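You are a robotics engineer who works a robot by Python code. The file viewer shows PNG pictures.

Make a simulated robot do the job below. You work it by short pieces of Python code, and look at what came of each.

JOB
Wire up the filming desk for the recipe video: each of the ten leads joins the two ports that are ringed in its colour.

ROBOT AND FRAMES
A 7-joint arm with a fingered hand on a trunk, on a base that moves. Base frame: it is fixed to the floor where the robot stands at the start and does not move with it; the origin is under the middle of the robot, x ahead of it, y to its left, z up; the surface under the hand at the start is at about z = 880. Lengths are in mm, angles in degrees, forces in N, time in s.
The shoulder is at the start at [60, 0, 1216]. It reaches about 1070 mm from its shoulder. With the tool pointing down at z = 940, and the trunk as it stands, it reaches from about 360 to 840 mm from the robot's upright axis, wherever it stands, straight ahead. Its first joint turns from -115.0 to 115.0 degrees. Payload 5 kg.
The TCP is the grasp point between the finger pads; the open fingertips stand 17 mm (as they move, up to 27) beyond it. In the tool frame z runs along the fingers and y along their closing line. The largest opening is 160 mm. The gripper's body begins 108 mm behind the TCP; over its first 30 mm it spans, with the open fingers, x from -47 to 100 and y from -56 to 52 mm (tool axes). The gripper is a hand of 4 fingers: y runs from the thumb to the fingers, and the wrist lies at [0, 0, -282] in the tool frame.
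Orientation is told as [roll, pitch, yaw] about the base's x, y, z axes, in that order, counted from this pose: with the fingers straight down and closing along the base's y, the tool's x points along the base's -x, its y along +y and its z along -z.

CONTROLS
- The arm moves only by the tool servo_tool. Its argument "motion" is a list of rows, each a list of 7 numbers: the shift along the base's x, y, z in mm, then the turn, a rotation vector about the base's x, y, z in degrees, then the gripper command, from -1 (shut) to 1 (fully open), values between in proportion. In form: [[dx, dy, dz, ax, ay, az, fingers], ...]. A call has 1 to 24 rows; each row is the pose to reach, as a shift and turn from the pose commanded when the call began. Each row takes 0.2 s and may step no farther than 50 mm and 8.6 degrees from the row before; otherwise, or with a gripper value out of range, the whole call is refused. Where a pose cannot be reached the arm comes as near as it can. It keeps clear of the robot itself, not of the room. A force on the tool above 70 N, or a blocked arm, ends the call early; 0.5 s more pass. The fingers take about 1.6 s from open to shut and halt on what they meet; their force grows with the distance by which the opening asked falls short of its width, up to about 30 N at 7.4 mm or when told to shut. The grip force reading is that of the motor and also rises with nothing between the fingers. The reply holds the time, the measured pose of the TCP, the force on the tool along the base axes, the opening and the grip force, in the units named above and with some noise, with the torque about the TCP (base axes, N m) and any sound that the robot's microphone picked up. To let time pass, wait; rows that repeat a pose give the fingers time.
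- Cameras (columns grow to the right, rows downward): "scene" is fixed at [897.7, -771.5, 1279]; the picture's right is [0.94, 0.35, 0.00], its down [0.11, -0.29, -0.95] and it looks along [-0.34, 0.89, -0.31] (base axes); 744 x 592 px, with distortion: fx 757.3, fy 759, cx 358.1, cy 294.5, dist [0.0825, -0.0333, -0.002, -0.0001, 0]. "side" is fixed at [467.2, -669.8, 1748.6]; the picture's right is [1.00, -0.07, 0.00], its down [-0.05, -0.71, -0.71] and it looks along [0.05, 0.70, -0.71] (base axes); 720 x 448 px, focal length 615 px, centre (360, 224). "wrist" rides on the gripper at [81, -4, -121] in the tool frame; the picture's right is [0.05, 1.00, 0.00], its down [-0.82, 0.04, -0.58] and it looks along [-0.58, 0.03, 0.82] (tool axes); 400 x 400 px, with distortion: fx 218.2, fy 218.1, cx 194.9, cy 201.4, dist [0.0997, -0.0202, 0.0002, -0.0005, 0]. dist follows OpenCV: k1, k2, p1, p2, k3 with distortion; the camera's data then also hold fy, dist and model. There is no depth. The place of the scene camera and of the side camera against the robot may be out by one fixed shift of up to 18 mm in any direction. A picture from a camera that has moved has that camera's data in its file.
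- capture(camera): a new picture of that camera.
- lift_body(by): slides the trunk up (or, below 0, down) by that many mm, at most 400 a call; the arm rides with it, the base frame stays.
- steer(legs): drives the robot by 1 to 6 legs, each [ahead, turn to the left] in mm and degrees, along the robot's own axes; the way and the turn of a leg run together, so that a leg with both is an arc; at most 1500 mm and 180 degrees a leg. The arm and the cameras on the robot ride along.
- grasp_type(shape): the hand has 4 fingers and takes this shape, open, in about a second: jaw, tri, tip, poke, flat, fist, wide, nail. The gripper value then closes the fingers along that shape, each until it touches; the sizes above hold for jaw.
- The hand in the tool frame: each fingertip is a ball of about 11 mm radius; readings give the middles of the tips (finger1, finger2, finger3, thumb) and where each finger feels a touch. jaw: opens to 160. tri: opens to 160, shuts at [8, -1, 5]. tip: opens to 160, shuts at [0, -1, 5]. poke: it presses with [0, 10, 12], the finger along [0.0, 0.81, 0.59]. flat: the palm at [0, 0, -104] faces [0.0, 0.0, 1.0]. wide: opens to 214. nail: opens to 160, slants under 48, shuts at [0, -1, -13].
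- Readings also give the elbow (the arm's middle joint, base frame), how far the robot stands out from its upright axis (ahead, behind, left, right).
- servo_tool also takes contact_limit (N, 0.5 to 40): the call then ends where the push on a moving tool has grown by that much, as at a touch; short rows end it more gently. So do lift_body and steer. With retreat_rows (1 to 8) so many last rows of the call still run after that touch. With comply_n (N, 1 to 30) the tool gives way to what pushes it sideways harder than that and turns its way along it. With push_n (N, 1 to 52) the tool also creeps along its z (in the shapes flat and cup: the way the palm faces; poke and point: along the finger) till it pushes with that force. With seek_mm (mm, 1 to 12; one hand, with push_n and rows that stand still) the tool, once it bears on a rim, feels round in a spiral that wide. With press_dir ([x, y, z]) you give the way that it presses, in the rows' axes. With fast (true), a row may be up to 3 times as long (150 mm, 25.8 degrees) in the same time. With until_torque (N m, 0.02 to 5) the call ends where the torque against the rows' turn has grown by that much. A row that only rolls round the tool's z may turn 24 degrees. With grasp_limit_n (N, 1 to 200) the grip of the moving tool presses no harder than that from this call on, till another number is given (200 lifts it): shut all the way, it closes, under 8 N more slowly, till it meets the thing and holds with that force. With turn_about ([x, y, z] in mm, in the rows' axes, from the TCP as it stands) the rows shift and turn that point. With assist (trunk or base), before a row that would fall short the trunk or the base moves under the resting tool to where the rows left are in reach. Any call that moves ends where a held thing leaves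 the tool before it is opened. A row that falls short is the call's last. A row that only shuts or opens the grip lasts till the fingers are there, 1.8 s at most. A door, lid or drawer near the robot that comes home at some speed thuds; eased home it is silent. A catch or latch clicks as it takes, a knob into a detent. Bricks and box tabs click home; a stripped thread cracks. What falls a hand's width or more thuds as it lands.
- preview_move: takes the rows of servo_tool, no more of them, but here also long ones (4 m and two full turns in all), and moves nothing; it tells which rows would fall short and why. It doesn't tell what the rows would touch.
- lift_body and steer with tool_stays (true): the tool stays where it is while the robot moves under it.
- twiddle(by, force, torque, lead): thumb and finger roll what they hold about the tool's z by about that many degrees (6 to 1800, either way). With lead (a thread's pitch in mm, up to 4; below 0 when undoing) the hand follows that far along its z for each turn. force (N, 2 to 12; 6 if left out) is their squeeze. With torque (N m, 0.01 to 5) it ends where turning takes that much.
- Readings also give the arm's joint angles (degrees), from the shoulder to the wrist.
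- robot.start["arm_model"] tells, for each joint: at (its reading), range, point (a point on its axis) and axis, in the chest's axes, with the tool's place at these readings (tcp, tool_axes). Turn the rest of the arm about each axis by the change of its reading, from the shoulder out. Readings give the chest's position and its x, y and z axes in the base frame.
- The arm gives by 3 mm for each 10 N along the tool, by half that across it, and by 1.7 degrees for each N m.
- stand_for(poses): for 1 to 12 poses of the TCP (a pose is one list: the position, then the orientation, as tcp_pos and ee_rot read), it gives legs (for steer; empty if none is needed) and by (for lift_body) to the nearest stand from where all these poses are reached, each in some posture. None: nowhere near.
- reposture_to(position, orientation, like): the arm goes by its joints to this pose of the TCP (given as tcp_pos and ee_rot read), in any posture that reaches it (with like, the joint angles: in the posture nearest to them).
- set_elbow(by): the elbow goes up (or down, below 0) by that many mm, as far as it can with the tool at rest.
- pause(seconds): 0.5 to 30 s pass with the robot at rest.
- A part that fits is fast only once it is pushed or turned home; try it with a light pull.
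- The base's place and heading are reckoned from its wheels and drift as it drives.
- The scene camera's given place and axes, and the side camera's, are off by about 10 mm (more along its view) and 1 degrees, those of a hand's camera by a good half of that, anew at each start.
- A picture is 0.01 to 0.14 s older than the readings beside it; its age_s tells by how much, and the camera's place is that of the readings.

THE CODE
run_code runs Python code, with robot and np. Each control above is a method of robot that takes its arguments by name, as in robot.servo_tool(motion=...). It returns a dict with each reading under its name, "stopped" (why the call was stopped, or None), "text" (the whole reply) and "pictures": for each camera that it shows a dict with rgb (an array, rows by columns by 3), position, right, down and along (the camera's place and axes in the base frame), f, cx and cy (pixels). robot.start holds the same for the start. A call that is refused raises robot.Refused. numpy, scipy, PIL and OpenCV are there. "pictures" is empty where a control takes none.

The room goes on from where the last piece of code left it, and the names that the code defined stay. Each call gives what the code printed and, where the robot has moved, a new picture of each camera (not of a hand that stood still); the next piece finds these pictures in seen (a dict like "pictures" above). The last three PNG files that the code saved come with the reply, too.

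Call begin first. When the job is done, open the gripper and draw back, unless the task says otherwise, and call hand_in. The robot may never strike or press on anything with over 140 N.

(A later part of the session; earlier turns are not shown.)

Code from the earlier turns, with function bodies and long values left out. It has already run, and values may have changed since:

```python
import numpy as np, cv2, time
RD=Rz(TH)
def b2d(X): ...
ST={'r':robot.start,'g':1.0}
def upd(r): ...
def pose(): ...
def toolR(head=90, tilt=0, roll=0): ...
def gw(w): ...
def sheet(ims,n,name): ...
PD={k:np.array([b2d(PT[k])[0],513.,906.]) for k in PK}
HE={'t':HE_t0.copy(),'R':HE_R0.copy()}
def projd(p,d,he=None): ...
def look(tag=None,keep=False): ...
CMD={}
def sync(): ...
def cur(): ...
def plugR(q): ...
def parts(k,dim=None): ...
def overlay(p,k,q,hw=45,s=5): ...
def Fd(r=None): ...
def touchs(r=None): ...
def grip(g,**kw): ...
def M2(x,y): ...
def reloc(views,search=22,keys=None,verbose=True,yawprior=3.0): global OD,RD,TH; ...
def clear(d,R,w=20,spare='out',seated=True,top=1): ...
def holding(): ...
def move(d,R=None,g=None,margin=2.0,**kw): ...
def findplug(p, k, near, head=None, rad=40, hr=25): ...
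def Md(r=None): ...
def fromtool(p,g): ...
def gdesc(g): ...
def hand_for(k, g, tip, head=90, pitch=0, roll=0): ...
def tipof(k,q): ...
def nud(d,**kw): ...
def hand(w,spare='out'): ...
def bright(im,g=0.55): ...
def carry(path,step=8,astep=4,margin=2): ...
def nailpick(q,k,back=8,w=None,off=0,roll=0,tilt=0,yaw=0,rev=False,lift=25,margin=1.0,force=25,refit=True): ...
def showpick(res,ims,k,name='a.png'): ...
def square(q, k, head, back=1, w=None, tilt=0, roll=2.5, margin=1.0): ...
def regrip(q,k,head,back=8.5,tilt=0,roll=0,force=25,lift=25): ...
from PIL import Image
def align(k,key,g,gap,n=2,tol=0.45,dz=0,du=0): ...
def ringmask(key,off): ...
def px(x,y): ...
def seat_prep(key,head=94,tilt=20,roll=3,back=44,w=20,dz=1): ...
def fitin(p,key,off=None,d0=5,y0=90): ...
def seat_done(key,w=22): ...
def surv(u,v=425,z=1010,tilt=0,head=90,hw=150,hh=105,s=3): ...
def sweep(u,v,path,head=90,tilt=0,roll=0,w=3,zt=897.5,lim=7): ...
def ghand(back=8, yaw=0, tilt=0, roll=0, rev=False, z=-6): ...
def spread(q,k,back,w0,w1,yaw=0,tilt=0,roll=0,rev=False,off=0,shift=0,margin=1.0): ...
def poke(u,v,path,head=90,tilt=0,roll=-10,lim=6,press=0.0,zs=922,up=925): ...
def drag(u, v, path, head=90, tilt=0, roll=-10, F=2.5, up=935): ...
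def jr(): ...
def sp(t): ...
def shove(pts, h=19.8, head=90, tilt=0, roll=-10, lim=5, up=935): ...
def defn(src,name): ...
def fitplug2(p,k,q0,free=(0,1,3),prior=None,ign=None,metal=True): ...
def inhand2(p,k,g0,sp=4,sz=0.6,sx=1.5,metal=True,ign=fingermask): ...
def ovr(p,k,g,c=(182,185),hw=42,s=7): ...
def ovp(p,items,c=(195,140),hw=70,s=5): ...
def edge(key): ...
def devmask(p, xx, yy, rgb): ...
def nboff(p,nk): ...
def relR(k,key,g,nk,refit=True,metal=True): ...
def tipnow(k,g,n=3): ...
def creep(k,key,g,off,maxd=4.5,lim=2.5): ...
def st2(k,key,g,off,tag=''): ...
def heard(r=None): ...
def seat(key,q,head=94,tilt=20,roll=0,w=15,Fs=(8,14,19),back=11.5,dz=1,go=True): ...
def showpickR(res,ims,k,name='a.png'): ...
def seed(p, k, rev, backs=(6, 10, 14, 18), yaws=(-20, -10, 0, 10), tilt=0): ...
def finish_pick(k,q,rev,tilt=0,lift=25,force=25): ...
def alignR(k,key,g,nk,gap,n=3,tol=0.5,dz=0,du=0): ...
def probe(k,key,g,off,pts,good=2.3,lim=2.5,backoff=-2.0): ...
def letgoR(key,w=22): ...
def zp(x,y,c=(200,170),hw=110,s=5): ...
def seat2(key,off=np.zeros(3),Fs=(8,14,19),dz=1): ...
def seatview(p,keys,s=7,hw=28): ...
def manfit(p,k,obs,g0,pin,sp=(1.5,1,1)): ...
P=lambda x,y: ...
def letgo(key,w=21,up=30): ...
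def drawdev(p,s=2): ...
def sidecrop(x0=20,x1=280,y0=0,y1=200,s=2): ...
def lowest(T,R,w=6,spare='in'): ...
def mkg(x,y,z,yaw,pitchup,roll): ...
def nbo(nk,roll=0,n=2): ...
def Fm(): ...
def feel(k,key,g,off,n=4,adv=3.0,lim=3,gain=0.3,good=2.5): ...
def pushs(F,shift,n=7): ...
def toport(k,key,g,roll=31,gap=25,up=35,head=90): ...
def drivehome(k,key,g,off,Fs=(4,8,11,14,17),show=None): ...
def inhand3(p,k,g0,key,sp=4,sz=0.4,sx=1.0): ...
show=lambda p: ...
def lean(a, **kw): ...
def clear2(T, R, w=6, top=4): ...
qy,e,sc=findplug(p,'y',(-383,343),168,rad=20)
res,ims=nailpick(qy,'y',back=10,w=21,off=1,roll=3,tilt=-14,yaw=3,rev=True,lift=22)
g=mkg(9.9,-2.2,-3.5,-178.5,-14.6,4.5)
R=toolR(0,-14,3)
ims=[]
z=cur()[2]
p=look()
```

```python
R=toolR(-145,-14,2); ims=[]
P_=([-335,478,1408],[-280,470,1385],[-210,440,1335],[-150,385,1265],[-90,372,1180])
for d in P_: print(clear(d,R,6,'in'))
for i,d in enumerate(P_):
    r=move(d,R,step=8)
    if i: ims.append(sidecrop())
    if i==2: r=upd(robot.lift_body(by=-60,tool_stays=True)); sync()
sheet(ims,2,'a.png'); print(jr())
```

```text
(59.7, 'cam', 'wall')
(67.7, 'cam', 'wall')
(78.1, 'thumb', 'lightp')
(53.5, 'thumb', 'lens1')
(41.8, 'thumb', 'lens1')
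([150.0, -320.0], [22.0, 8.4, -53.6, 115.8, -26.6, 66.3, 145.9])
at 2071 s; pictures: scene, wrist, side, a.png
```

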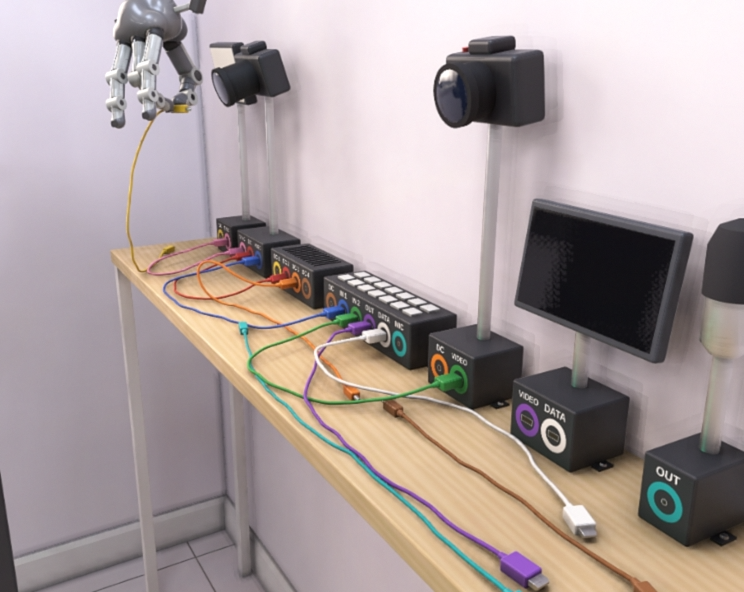

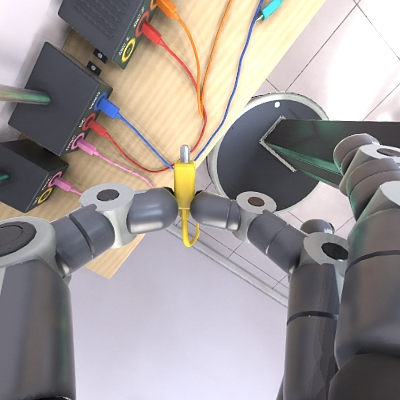

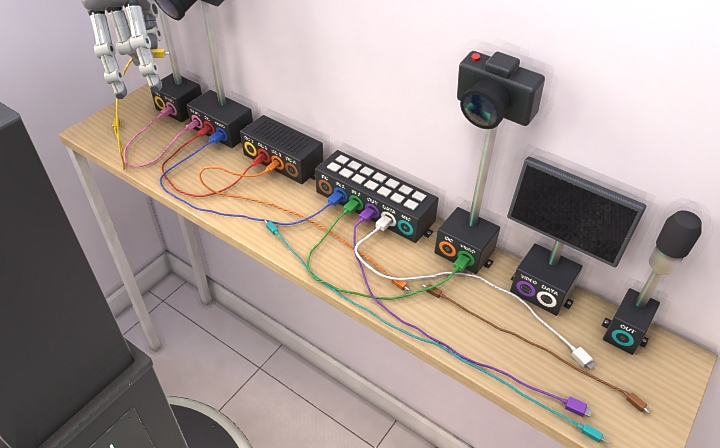

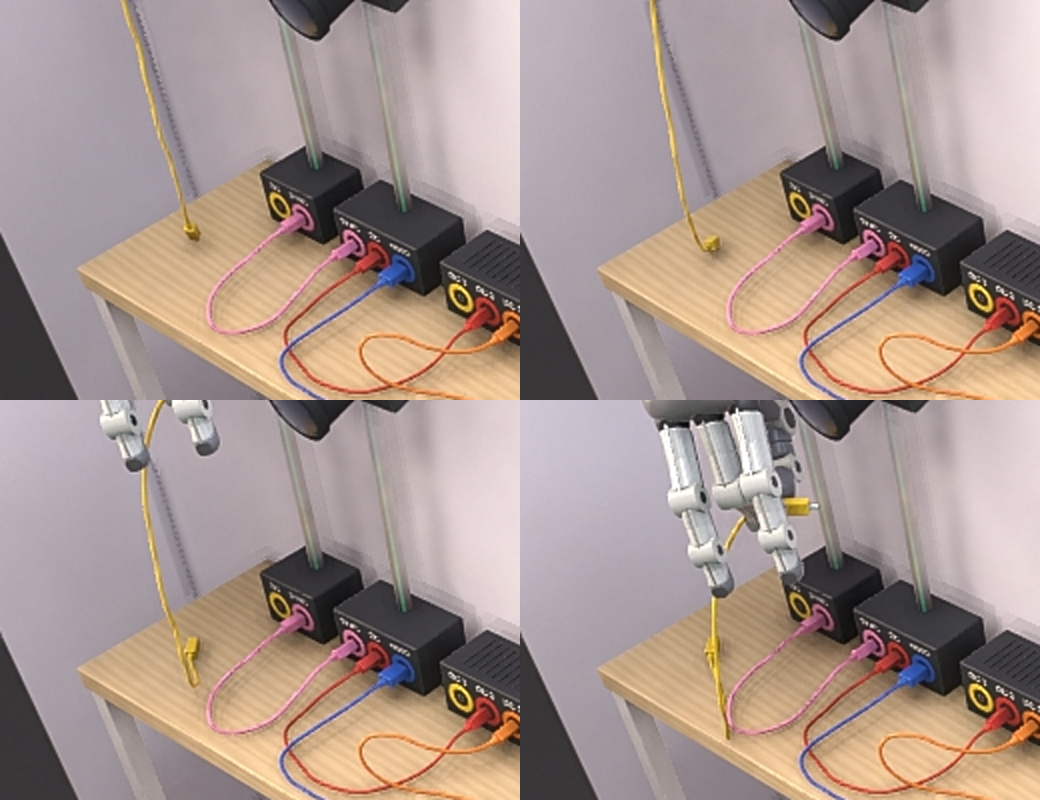

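```python
move([-20,400,1120],R,step=8)
r=upd(robot.lift_body(by=-170,tool_stays=True)); sync()
move([-10,420,1040],R,step=8); move([-30,425,985],toolR(-155,-13,-20),step=8,astep=4); p=look(); reloc(p); print(jr())
g2,qq,e=inhand2(p,'y',g,sp=1,sz=0.3,sx=1.0); print(gdesc(g2),e,ST['r']['grip_width'])
sheet([drawdev(p),overlay(p,'y',fromtool(p,g2),50,8)],2,'a.png')
for hd,pt,roll in ((94,2,-31),(94,2,-33),(95,3,-32)):
    for dep in (0,10):
        T,R_=hand_for('y',g2,PD['yP']+[0,dep,0],hd,pt,roll); print(hd,pt,roll,dep,clear2(T,R_,6))
```

```text
reloc [-1.2   1.92  0.02] ['pL', 'yP', 'rP', 'oP'] rms 0.2 base [ 41.   -74.99 180.01]
([140.0, -330.0], [28.9, 3.0, -57.8, 126.2, -13.9, 33.9, 156.6])
centre(tool) [10.21 -1.65 -3.38] yaw -177.8 pitchup -14.6 roll 1.0 0.1513163624584945 5.3
94 2 -31 0 [(-2.6, 'f1', 'power'), (4.3, 'thumb', 'srbC'), (6.8, 'thumb', 'desk'), (7.2, 'thumb', 'plugbC')]
94 2 -31 10 [(-2.6, 'f1', 'power'), (-1.7, 'thumb', 'plugbC'), (-0.4, 'thumb', 'srbC'), (6.2, 'finger', 'plugrP')]
94 2 -33 0 [(0.3, 'f1', 'power'), (3.3, 'thumb', 'srbC'), (5.4, 'thumb', 'desk'), (6.8, 'thumb', 'plugbC')]
94 2 -33 10 [(-2.5, 'thumb', 'plugbC'), (-1.7, 'thumb', 'srbC'), (0.3, 'f1', 'power'), (5.4, 'thumb', 'desk')]
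95 3 -32 0 [(-1.3, 'f1', 'power'), (5.1, 'thumb', 'srbC'), (5.5, 'thumb', 'desk'), (7.5, 'finger', 'plugrP')]
95 3 -32 10 [(-1.3, 'f1', 'power'), (-0.7, 'thumb', 'plugbC'), (-0.2, 'thumb', 'srbC'), (5.5, 'thumb', 'desk')]
at 2082 s; pictures: scene, wrist, side, a.png
```

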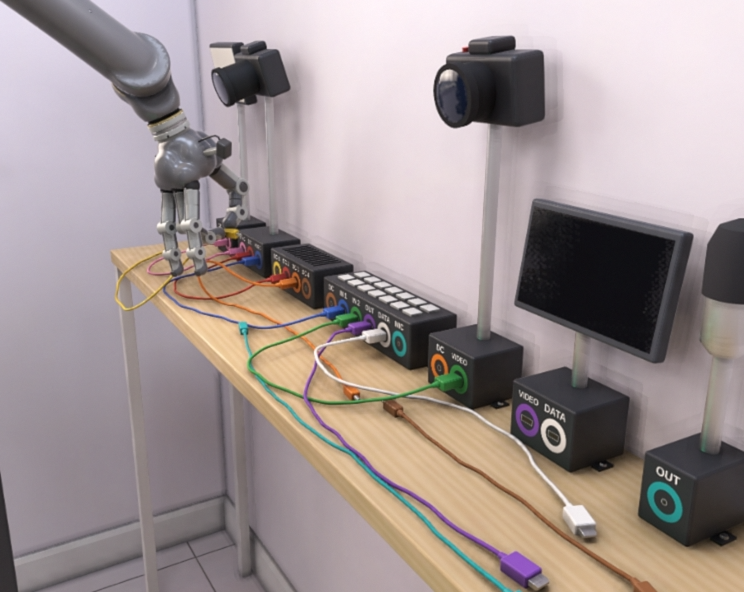

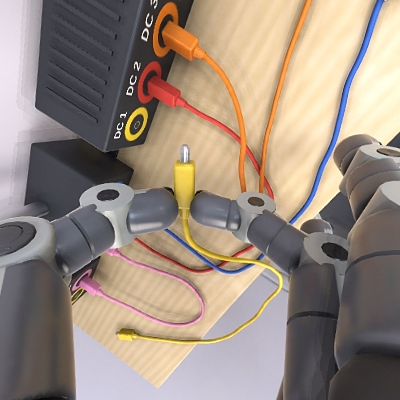

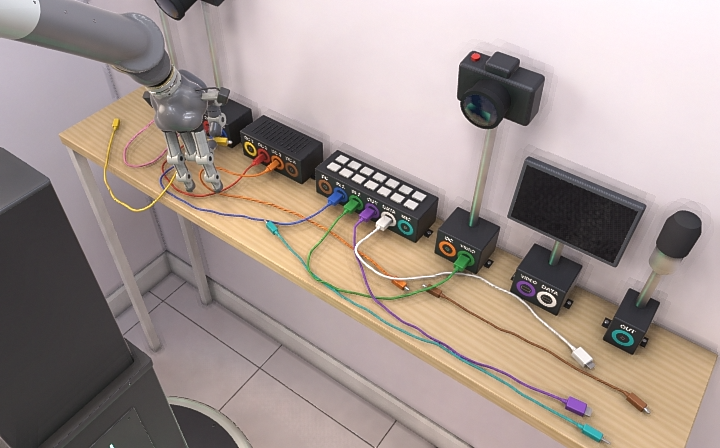

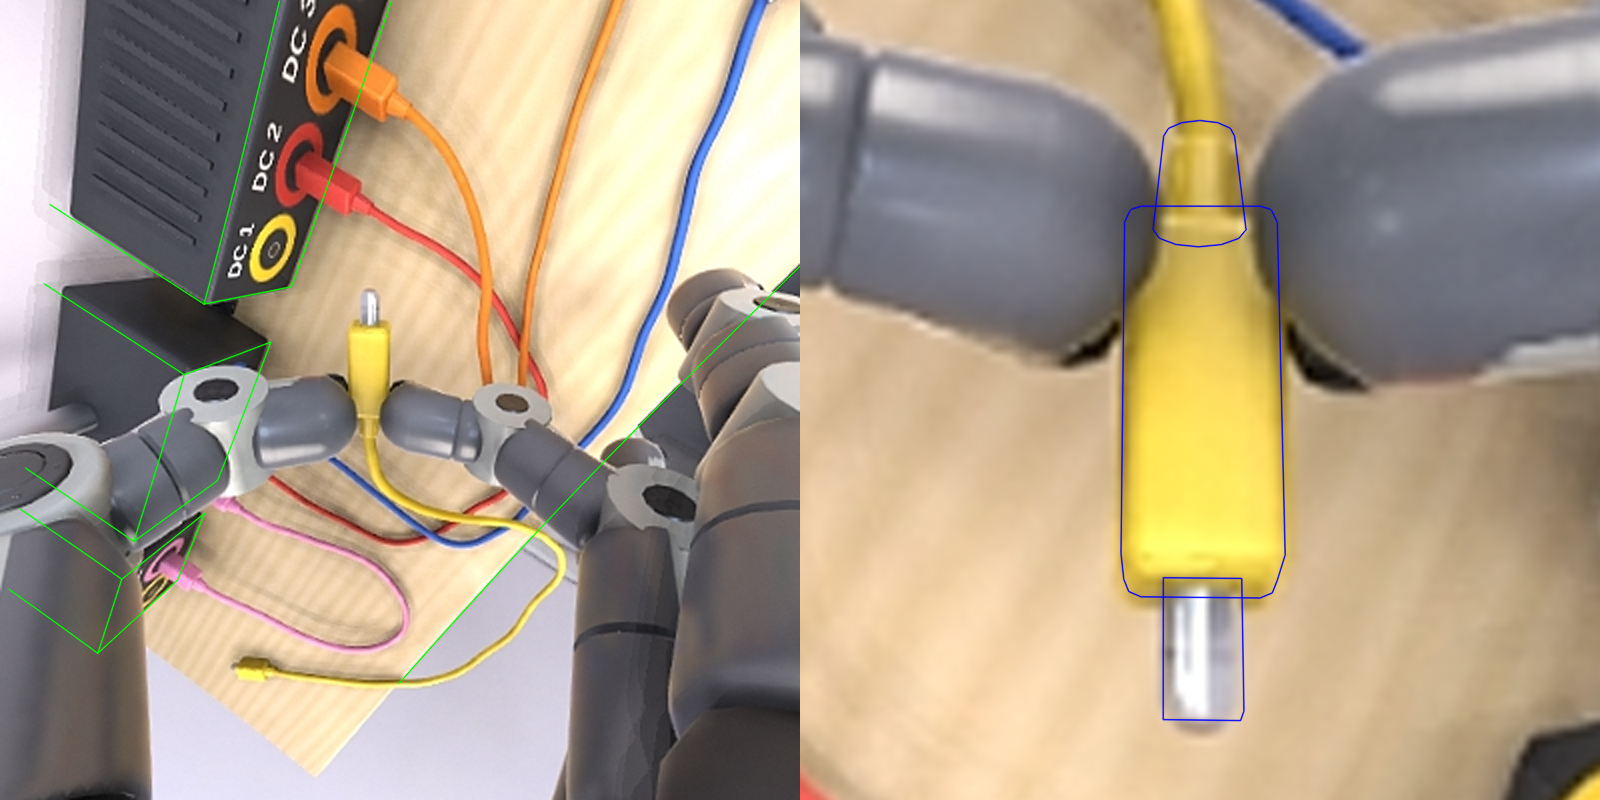

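```python
g=mkg(10.6,-1.65,-3.5,-178.2,-14.6,1.0)
for dep in (0,10):
    T,R_=hand_for('y',g,PD['yP']+[0,dep,0],95.5,3,-34.5); print(dep,clear2(T,R_,6))
T,R=hand_for('y',g,PD['yP']+[0,-10,0],95.5,3,-34.5)
ok=carry([([-25,425,985],toolR(-125,-15,5)),(T+[0,-10,50],R),(T+[0,0,12],R)],step=8,astep=4)
r=move(T,R,step=4,contact_limit=3); print(ok,r['stopped'],jr(),Fd(),touchs())
o1,p=nbo('rP',-30); o2,p=nbo('oP',28)
sheet([drawdev(p),overlay(p,'y',fromtool(p,g),50,8)],2,'a.png')
```

```text
0 [(2.2, 'f1', 'power'), (3.5, 'thumb', 'desk'), (5.7, 'thumb', 'srbC'), (8.1, 'finger', 'plugrP')]
10 [(-0.2, 'thumb', 'srbC'), (0.4, 'thumb', 'plugbC'), (2.2, 'f1', 'power'), (3.5, 'thumb', 'desk')]
True None ([150.0, -300.0], [30.3, 33.6, -48.5, 116.7, -35.4, 36.6, 113.5]) [-0.88 -0.36  0.6 ] [None, [0.0, 4.1, -9.3], None, [-0.6, -8.2, -10.1]]
neighbour offset [[-0.1, 0.2, 0.0], [-0.1, 0.2, 0.0]] 0.39
neighbour offset [[0.0, 0.0, 0.0], [-0.0, 0.3, 0.0]] 0.23
at 2089 s; pictures: scene, wrist, side, a.png
```

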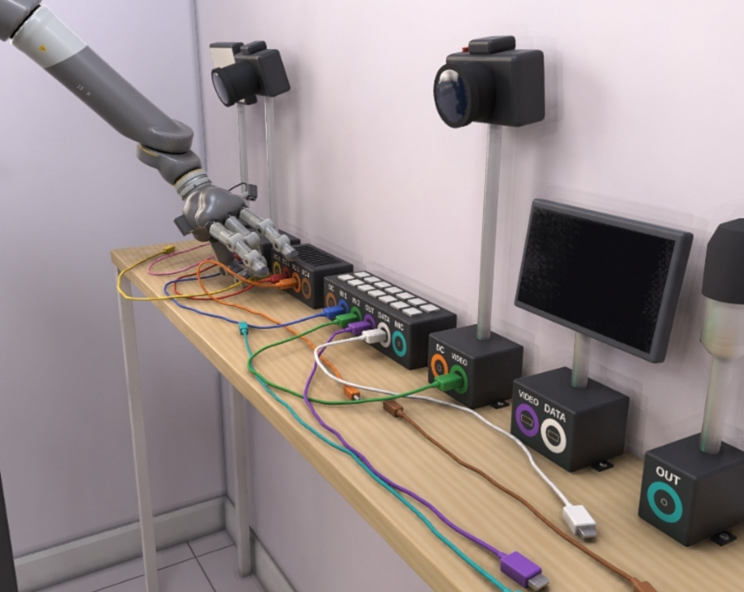

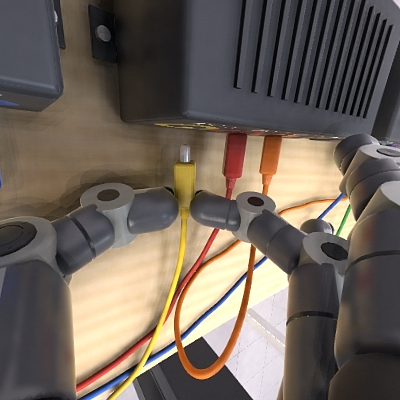

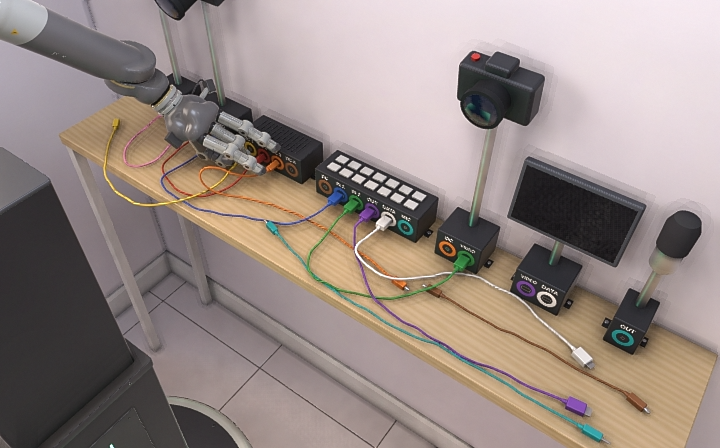

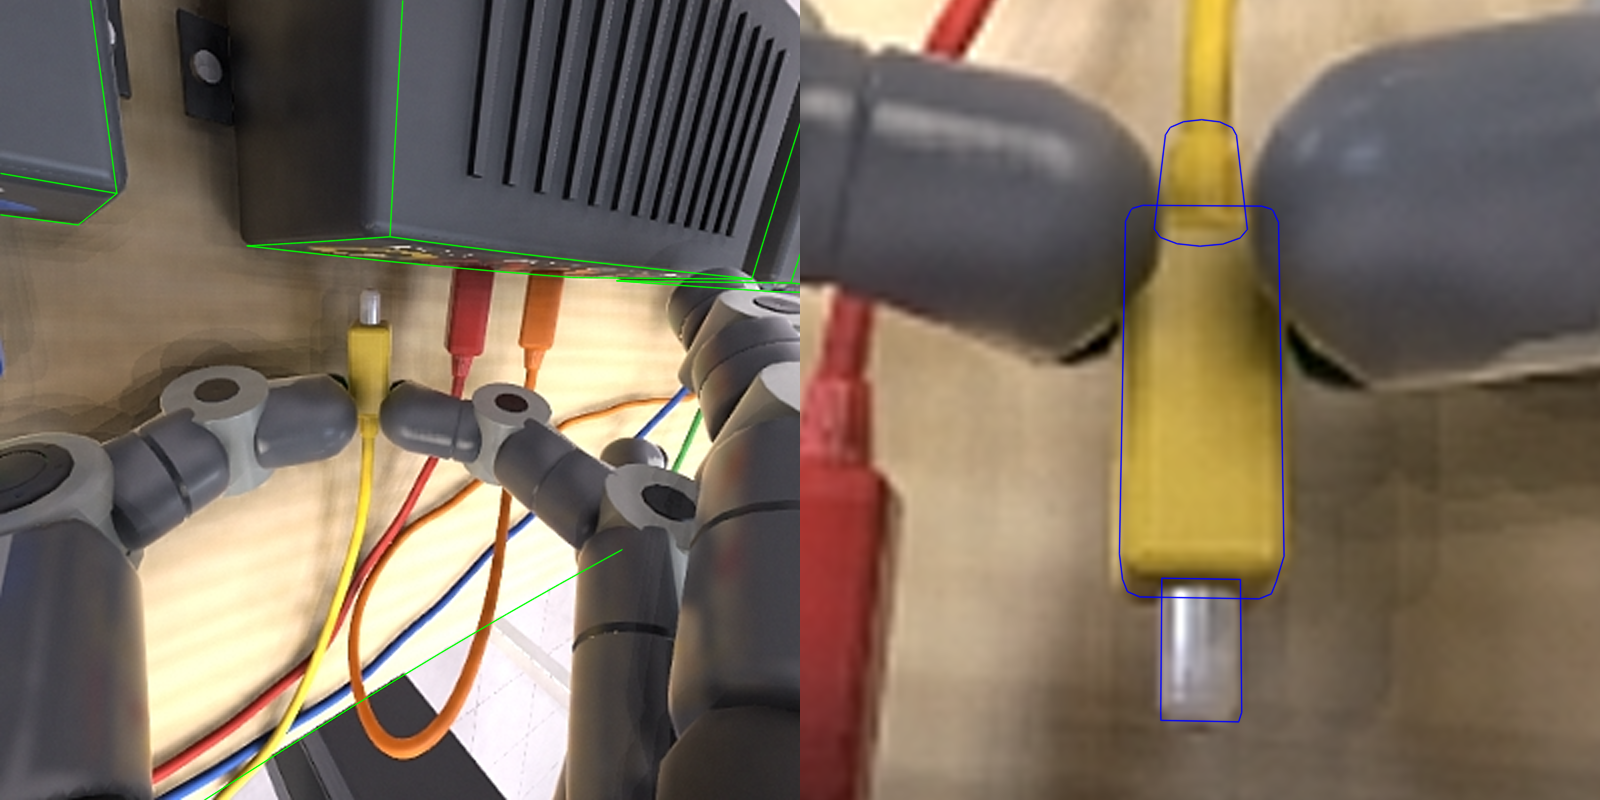

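```python
off=np.zeros(3); show=lambda p: overlay(p,'y',fromtool(p,g),45,4)
t=probe('y','yP',g,off,[(-0.8,1.0)],good=1.5,backoff=-3)
ims=[show(look())]; print(Fm(),Md(),touchs())
sheet(ims,1,'a.png')
```

```text
creep -> [-2.81 -0.68  1.75] stopped F [ 1.95 -2.42 -0.3 ] M [ 0.04 -0.02  0.18] [1, 3] 24.7
[ 1.16 -1.51 -2.8 ] [-0.07 -0.02  0.18] [None, [1.5, 5.4, -4.7], None, [2.3, -7.2, -5.1]]
at 2094 s; pictures: scene, wrist, side, a.png
```

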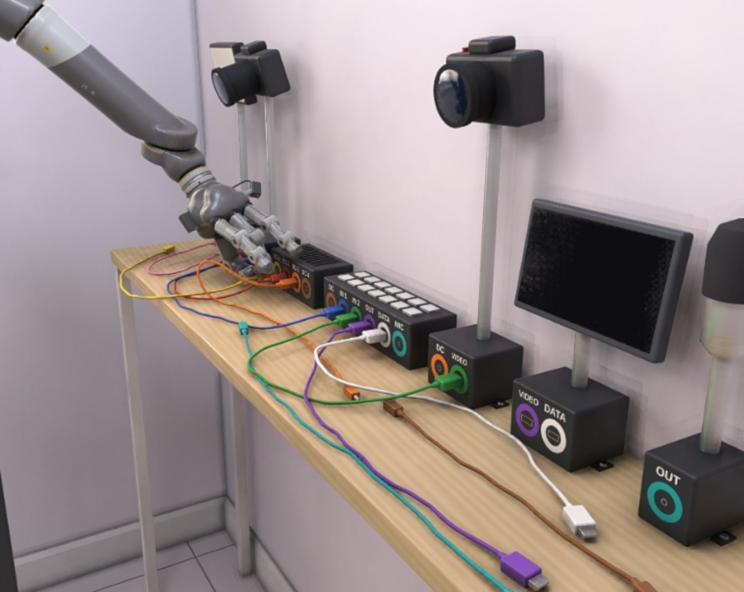

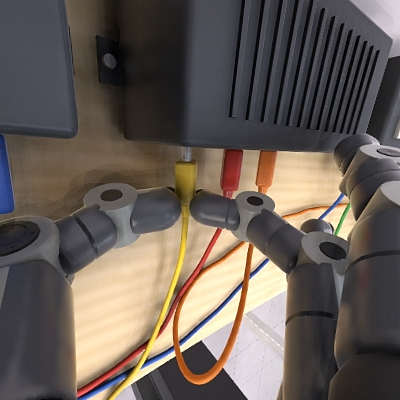

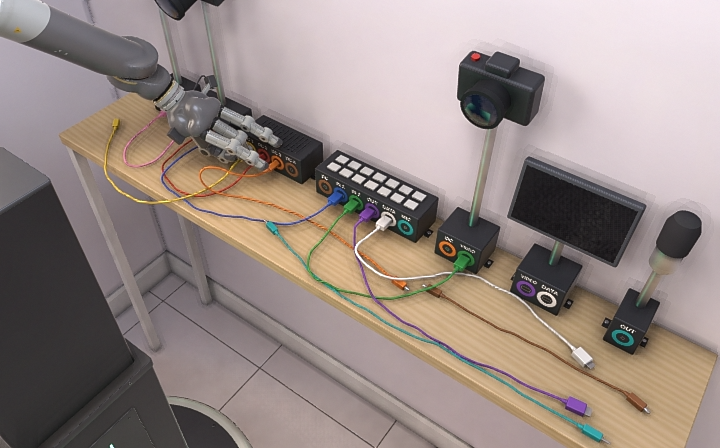

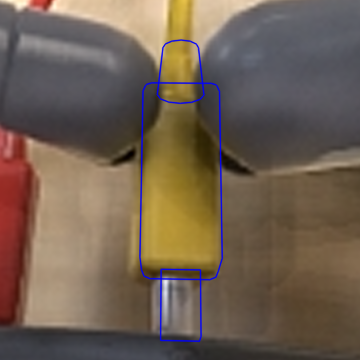

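```python
print(clear2(b2d(ST['r']['tcp_pos']),pose()[1],4),ST['r']['grip_width'],ST['r']['fingertips'])
nud([0,-4,0],step=1.5); print(Fm(),Md(),touchs(),ST['r']['grip_width'],ST['r']['fingertips'])
p=look(); g2,qq,e=inhand2(p,'y',g,sp=1.5,sz=0.5,sx=2.0,ign=devmask); print(gdesc(g2),e,qq,tipof('y',qq)-PD['yP'])
a=robot.capture(camera='scene')['pictures']['scene']['rgb']; b=robot.capture(camera='side')['pictures']['side']['rgb']
sheet([overlay(p,'y',qq,50,6),cv2.resize(a[190:310,180:300],(600,600),interpolation=cv2.INTER_CUBIC),cv2.resize(b[90:190,180:280],(600,600),interpolation=cv2.INTER_CUBIC)],3,'a.png')
Image.fromarray(bright(cv2.resize(p['rgb'],(800,800),interpolation=cv2.INTER_CUBIC),0.7)).save('b.png')
```

```text
[(5.1, 'f1', 'power'), (5.8, 'thumb', 'srbC'), (7.3, 'thumb', 'desk'), (10.2, 'thumb', 'plugbC')] 1.3 [[29.9, 93.5, 5.7], [0.2, 12.1, -10.7], [-29.2, 94.2, 4.1], [-1.0, -15.1, -13.9]]
[ 1.8   0.36 -0.3 ] [ 0.01 -0.01 -0.04] [None, [3.1, 4.3, -3.3], None, [3.6, -8.2, -2.0]] 1.0 [[29.5, 93.7, 3.7], [0.2, 12.1, -10.7], [-30.3, 94.0, 4.7], [0.1, -16.3, -13.4]]
centre(tool) [ 8.93 -1.98 -1.46] yaw 177.6 pitchup -24.7 roll -0.3 0.2614647301642073 [-30.53 485.76 907.63  86.06  -3.11 -34.31] [ 3.26 -4.53 -3.41]
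at 2096 s; pictures: scene, wrist, side, a.png, b.png
```

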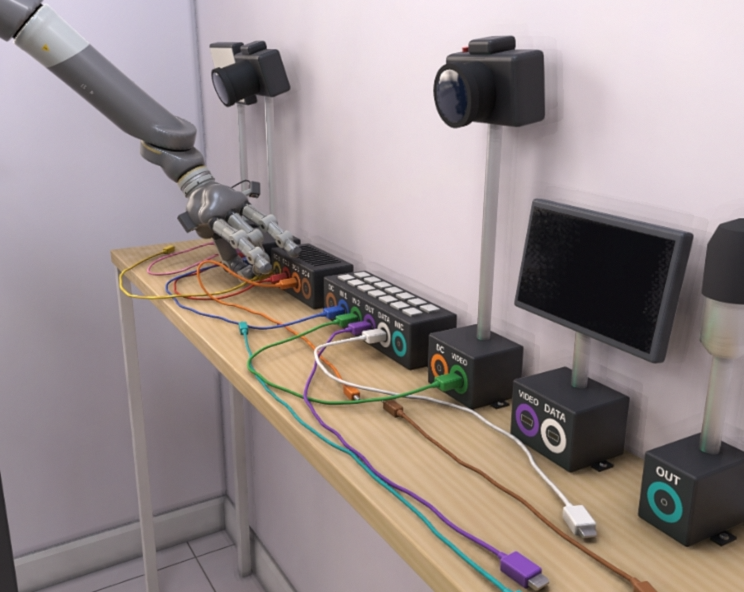

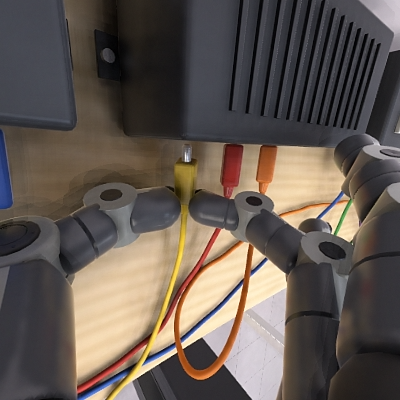

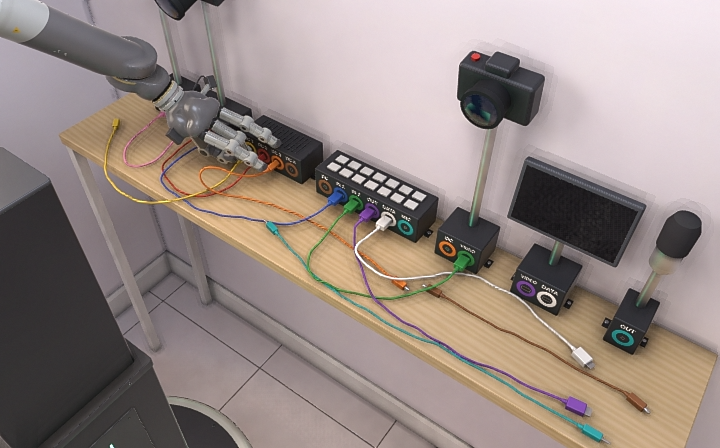

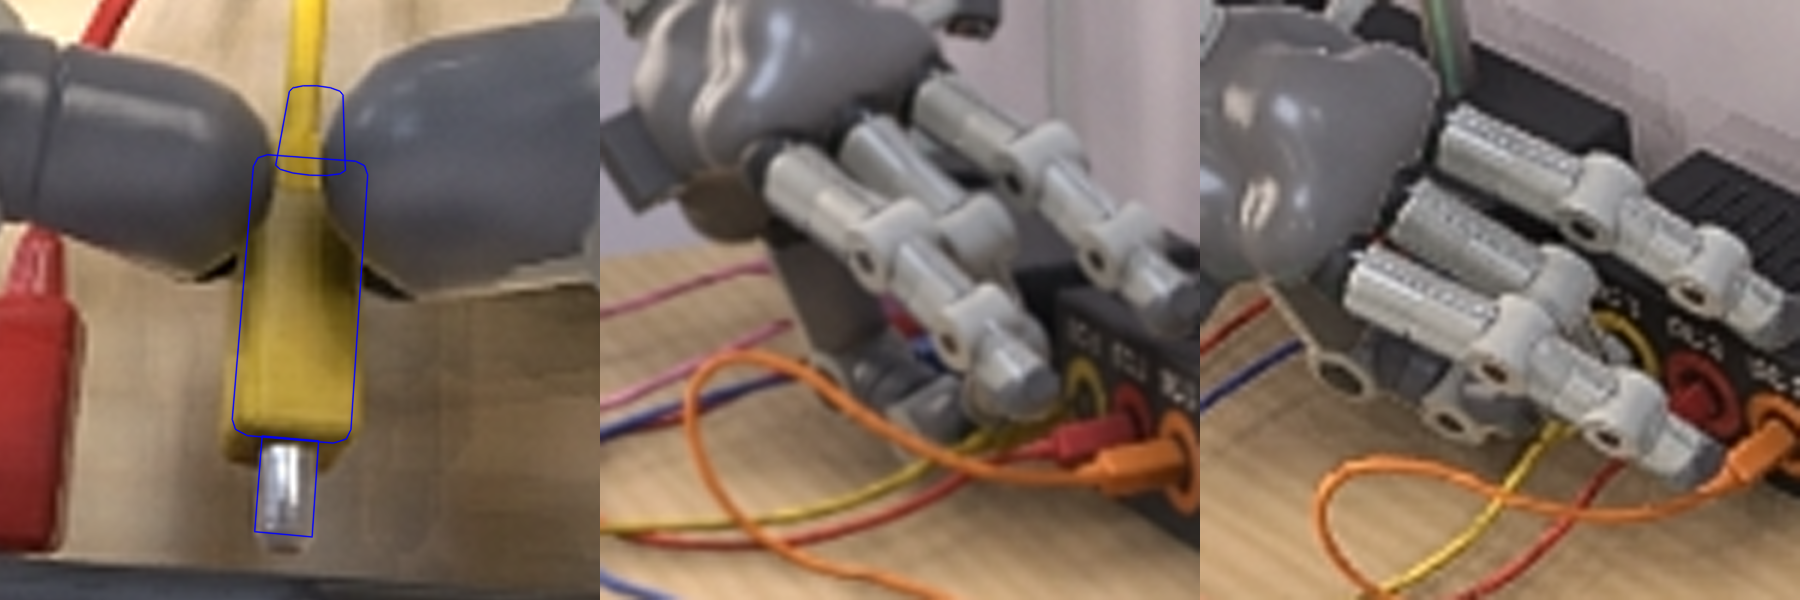

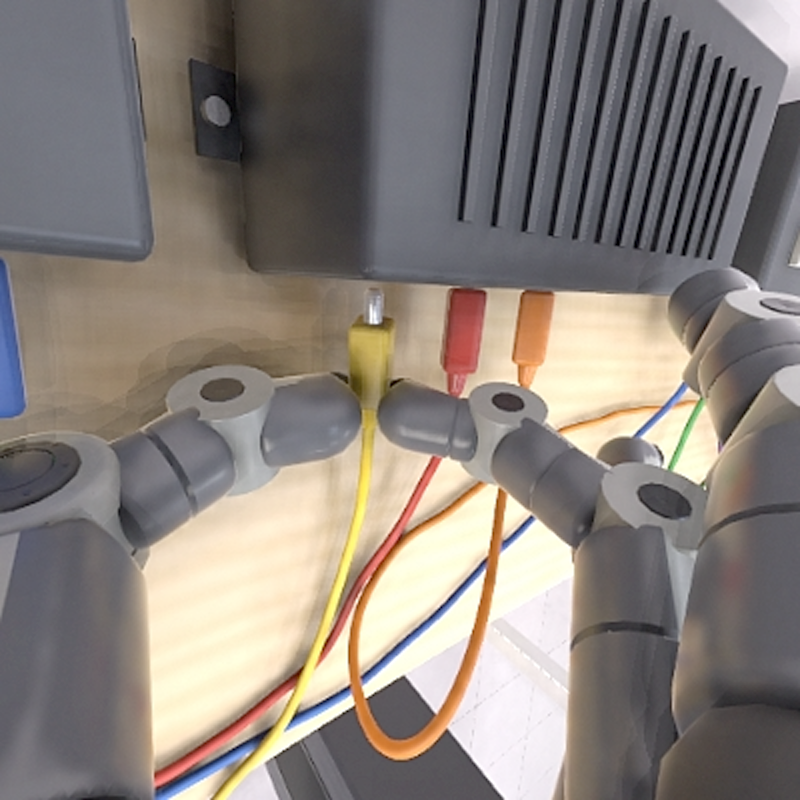

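```python
grip(-1,grasp_limit_n=10); print(ST['r']['grip_width'],ST['r']['finger_force'],touchs(),Fm(),Md())
p=look(); im=bright(cv2.resize(p['rgb'],(1000,1000),interpolation=cv2.INTER_CUBIC),0.7).copy(); s=2.5
N,C,Rr=hand(2,'in'); Rt=RD.T@p['R']; Cw=b2d(p['X'])+C@Rt.T; cam=b2d(p['X'])+Rt@HE['t']
for n,c,r_ in zip(N,Cw,Rr):
    if n in('thumb','finger'):
        uv=projd(p,c[None])[0]; d=np.linalg.norm(c-cam)
        if abs(uv-200).max()<300: cv2.circle(im,tuple(((uv+.5)*s).astype(int)),int(218*r_/d*s),(0,255,0),1)
q0=np.r_[PD['bC']-[0,14,0],90,0,0]
for a in parts('b')[:2]: cv2.polylines(im,[cv2.convexHull(((projd(p,a@plugR(q0).T+q0[:3])+.5)*s).astype(np.int32))],True,(255,0,0),1)
Image.fromarray(im).save('a.png'); print(b2d(p['X']),cam,Cw[[i for i,n in enumerate(N) if n=='thumb']].round(0))
Image.fromarray(overlay(p,'y',fromtool(p,g),50,8)).save('b.png')
```

```text
0.9 5.9 [None, [4.4, 3.9, -2.8], None, [2.8, -8.4, -1.9]] [ 1.44  0.32 -0.5 ] [-0.01  0.   -0.04]
[-26.33 477.86 905.19] [-103.25  512.17 1016.21] [[ -45.  473.  908.]
 [ -53.  472.  905.]
 [ -60.  471.  902.]
 [ -68.  470.  900.]
 [ -68.  470.  900.]
 [ -79.  466.  905.]
 [ -90.  462.  911.]
 [-101.  458.  916.]
 [-101.  458.  916.]
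 [-104.  453.  933.]
 [-108.  447.  950.]
 [-111.  442.  967.]]
at 2097 s; pictures: scene, wrist, side, a.png, b.png
```

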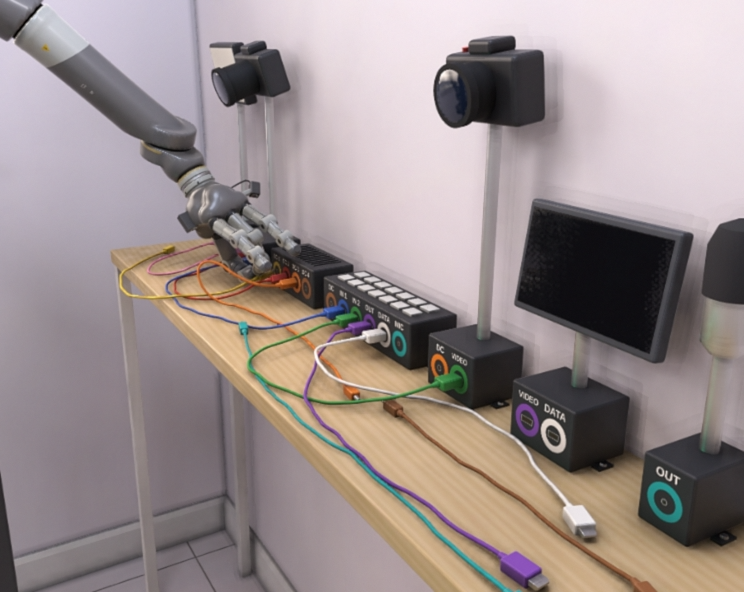

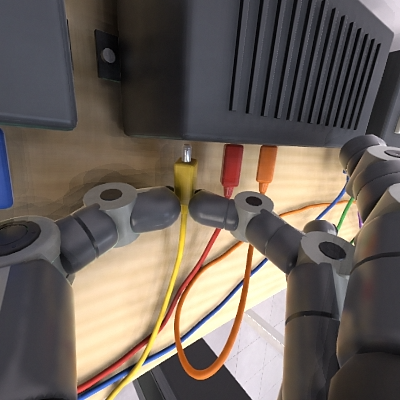

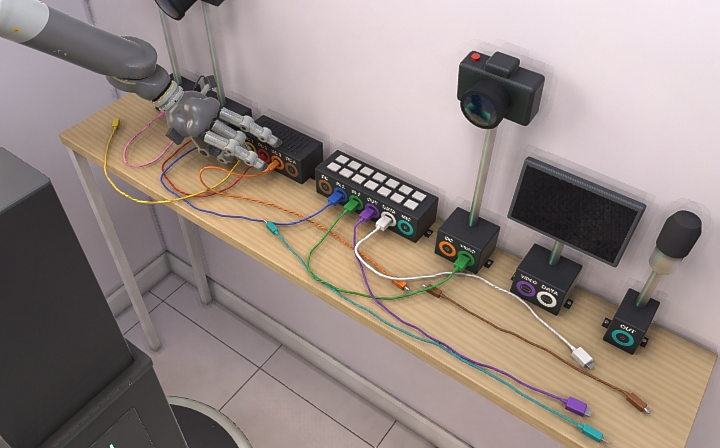

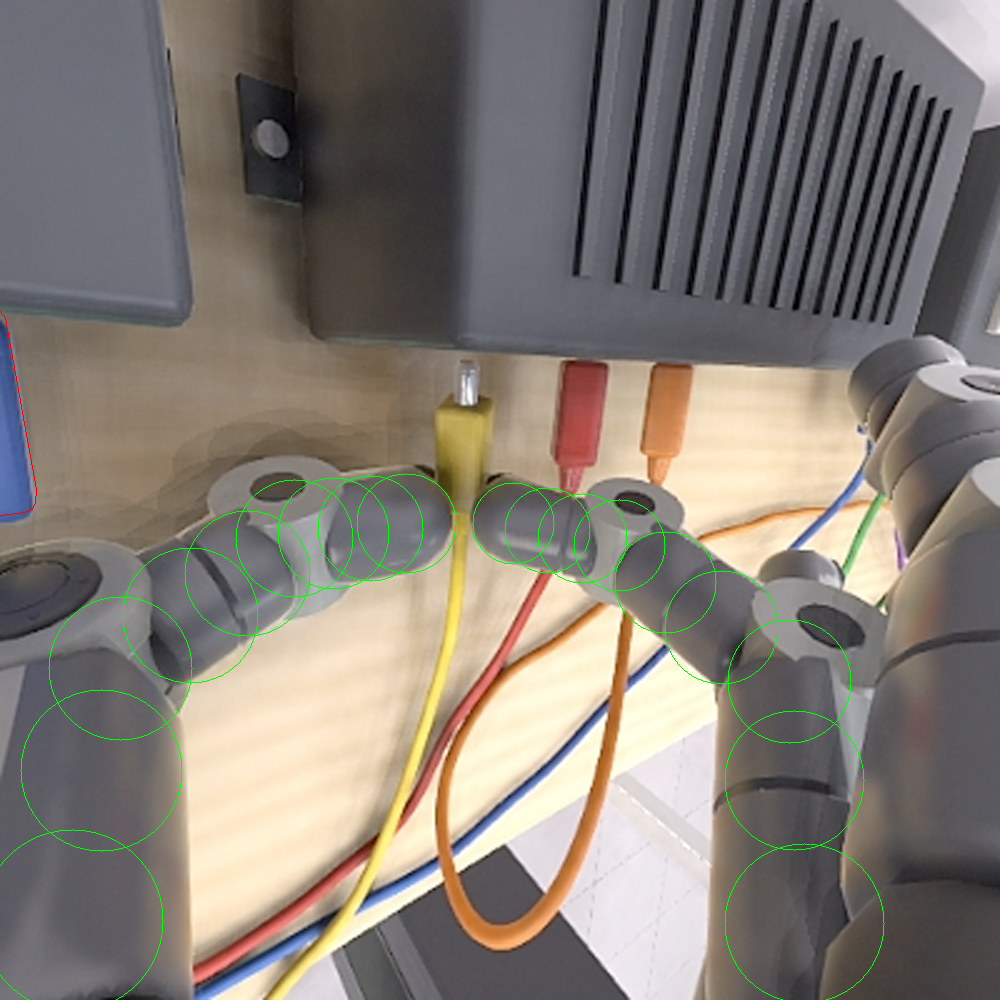

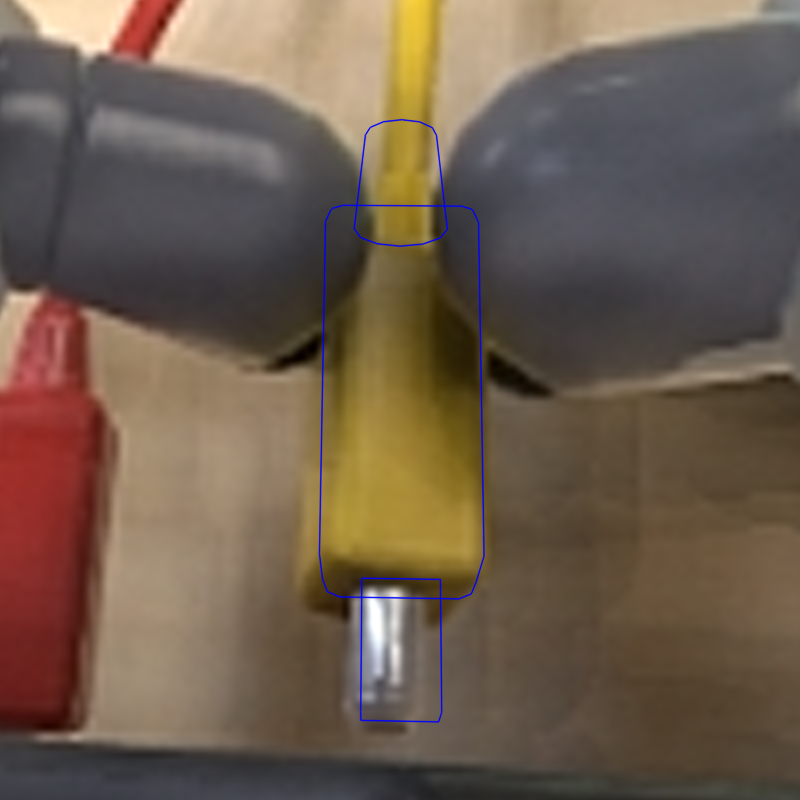

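```python
R0_=CMD['R']; nud([6,-16,14],step=4); print(Fd(),touchs())
R=toolR(-92,-10,10)
r=move([-52,445,925],R,step=5,astep=3,margin=None); print(Fd(),touchs(),clear2(cur(),R,2))
p=look(); ims=[cv2.resize(p['rgb'],(600,600))]
r=move([-56,450,895],R,step=4,margin=None,contact_limit=3); print(r['stopped'],cur(),touchs())
p=look(); ims.append(cv2.resize(p['rgb'],(600,600))); sheet(ims,2,'a.png'); print(clear2([-56,450,883],R,2))
```

```text
[0.29 1.04 0.  ] [None, [3.0, 3.3, -3.4], None, [2.8, -7.4, -2.6]]
[-0.8  -0.29 -0.4 ] [None, [2.5, 4.6, -3.1], None, [3.5, -8.3, -2.6]] [(17.5, 'f1', 'plugoP'), (17.8, 'wrist', 'lens1'), (19.1, 'f1', 'sroP'), (29.6, 'f1', 'plugrP')]
STOP stopped in row 8: the force on the tool changed by as much as was asked; the commanded pose now lies on the row's line, as far along as the tool got
stopped in row 8: the force on the tool changed by as much as was asked; the commanded pose now lies on the row's line, as far along as the tool got [-54.81 450.34 895.6 ] [[34.1, 96.5, 8.0], [3.9, 4.0, -1.9], None, [4.4, -8.4, -2.3]]
[(-3.6, 'f1', 'sroP'), (-2.3, 'f1', 'plugoP'), (-0.4, 'f3', 'desk'), (14.8, 'f1', 'plugrP')]
at 2103 s; pictures: scene, wrist, side, a.png
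```

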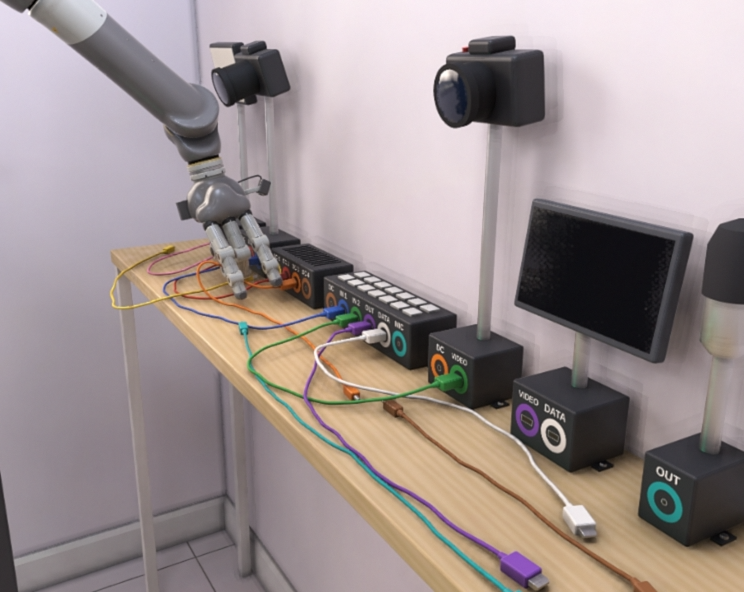

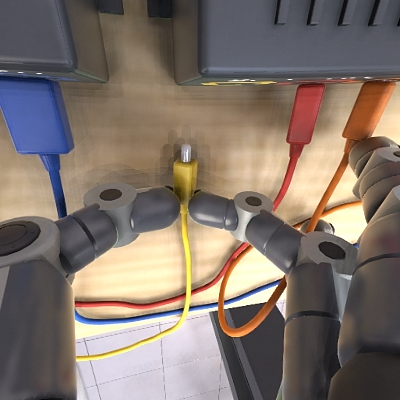

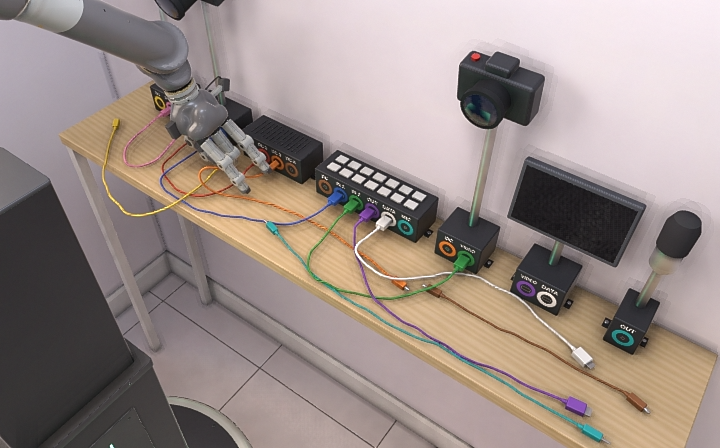

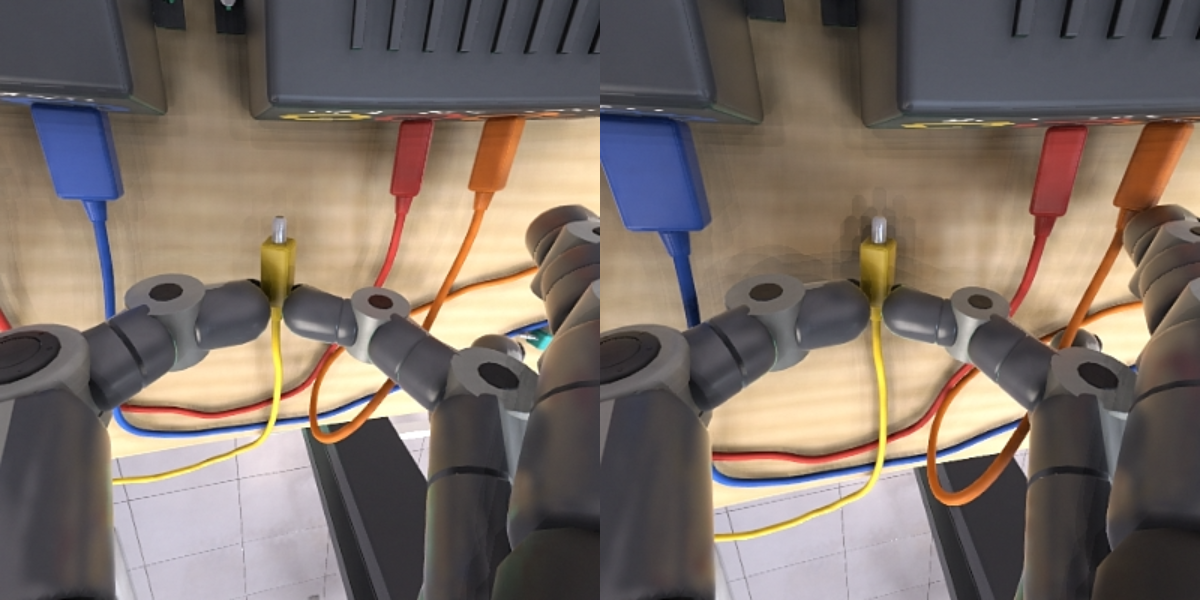

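```python
nud([0,0,14],step=5); R=toolR(-105,-9,10)
move([-46,443,910],R,step=5,astep=3,margin=None); print(clear2([-46,443,883],R,2))
r=move([-46,443,880],R,step=2,margin=None,contact_limit=2.5,quiet=True); print(r['stopped'],b2d(r['tcp_pos']),touchs(),Fd())
p=look(); Image.fromarray(cv2.resize(p['rgb'],(700,700))).save('a.png')
```

```text
[(0.1, 'f3', 'desk'), (6.5, 'wrist', 'lens1'), (14.5, 'thumb', 'srbC'), (19.5, 'f1', 'sroP')]
stopped in row 13: the force on the tool changed by as much as was asked; the commanded pose now lies on the row's line, as far along as the tool got [-46.9  445.13 888.4 ] [None, [1.7, 4.1, -3.2], None, [2.9, -8.5, -1.9]] [ 0.16 -0.65  1.9 ]
at 2109 s; pictures: scene, wrist, side, a.png
```

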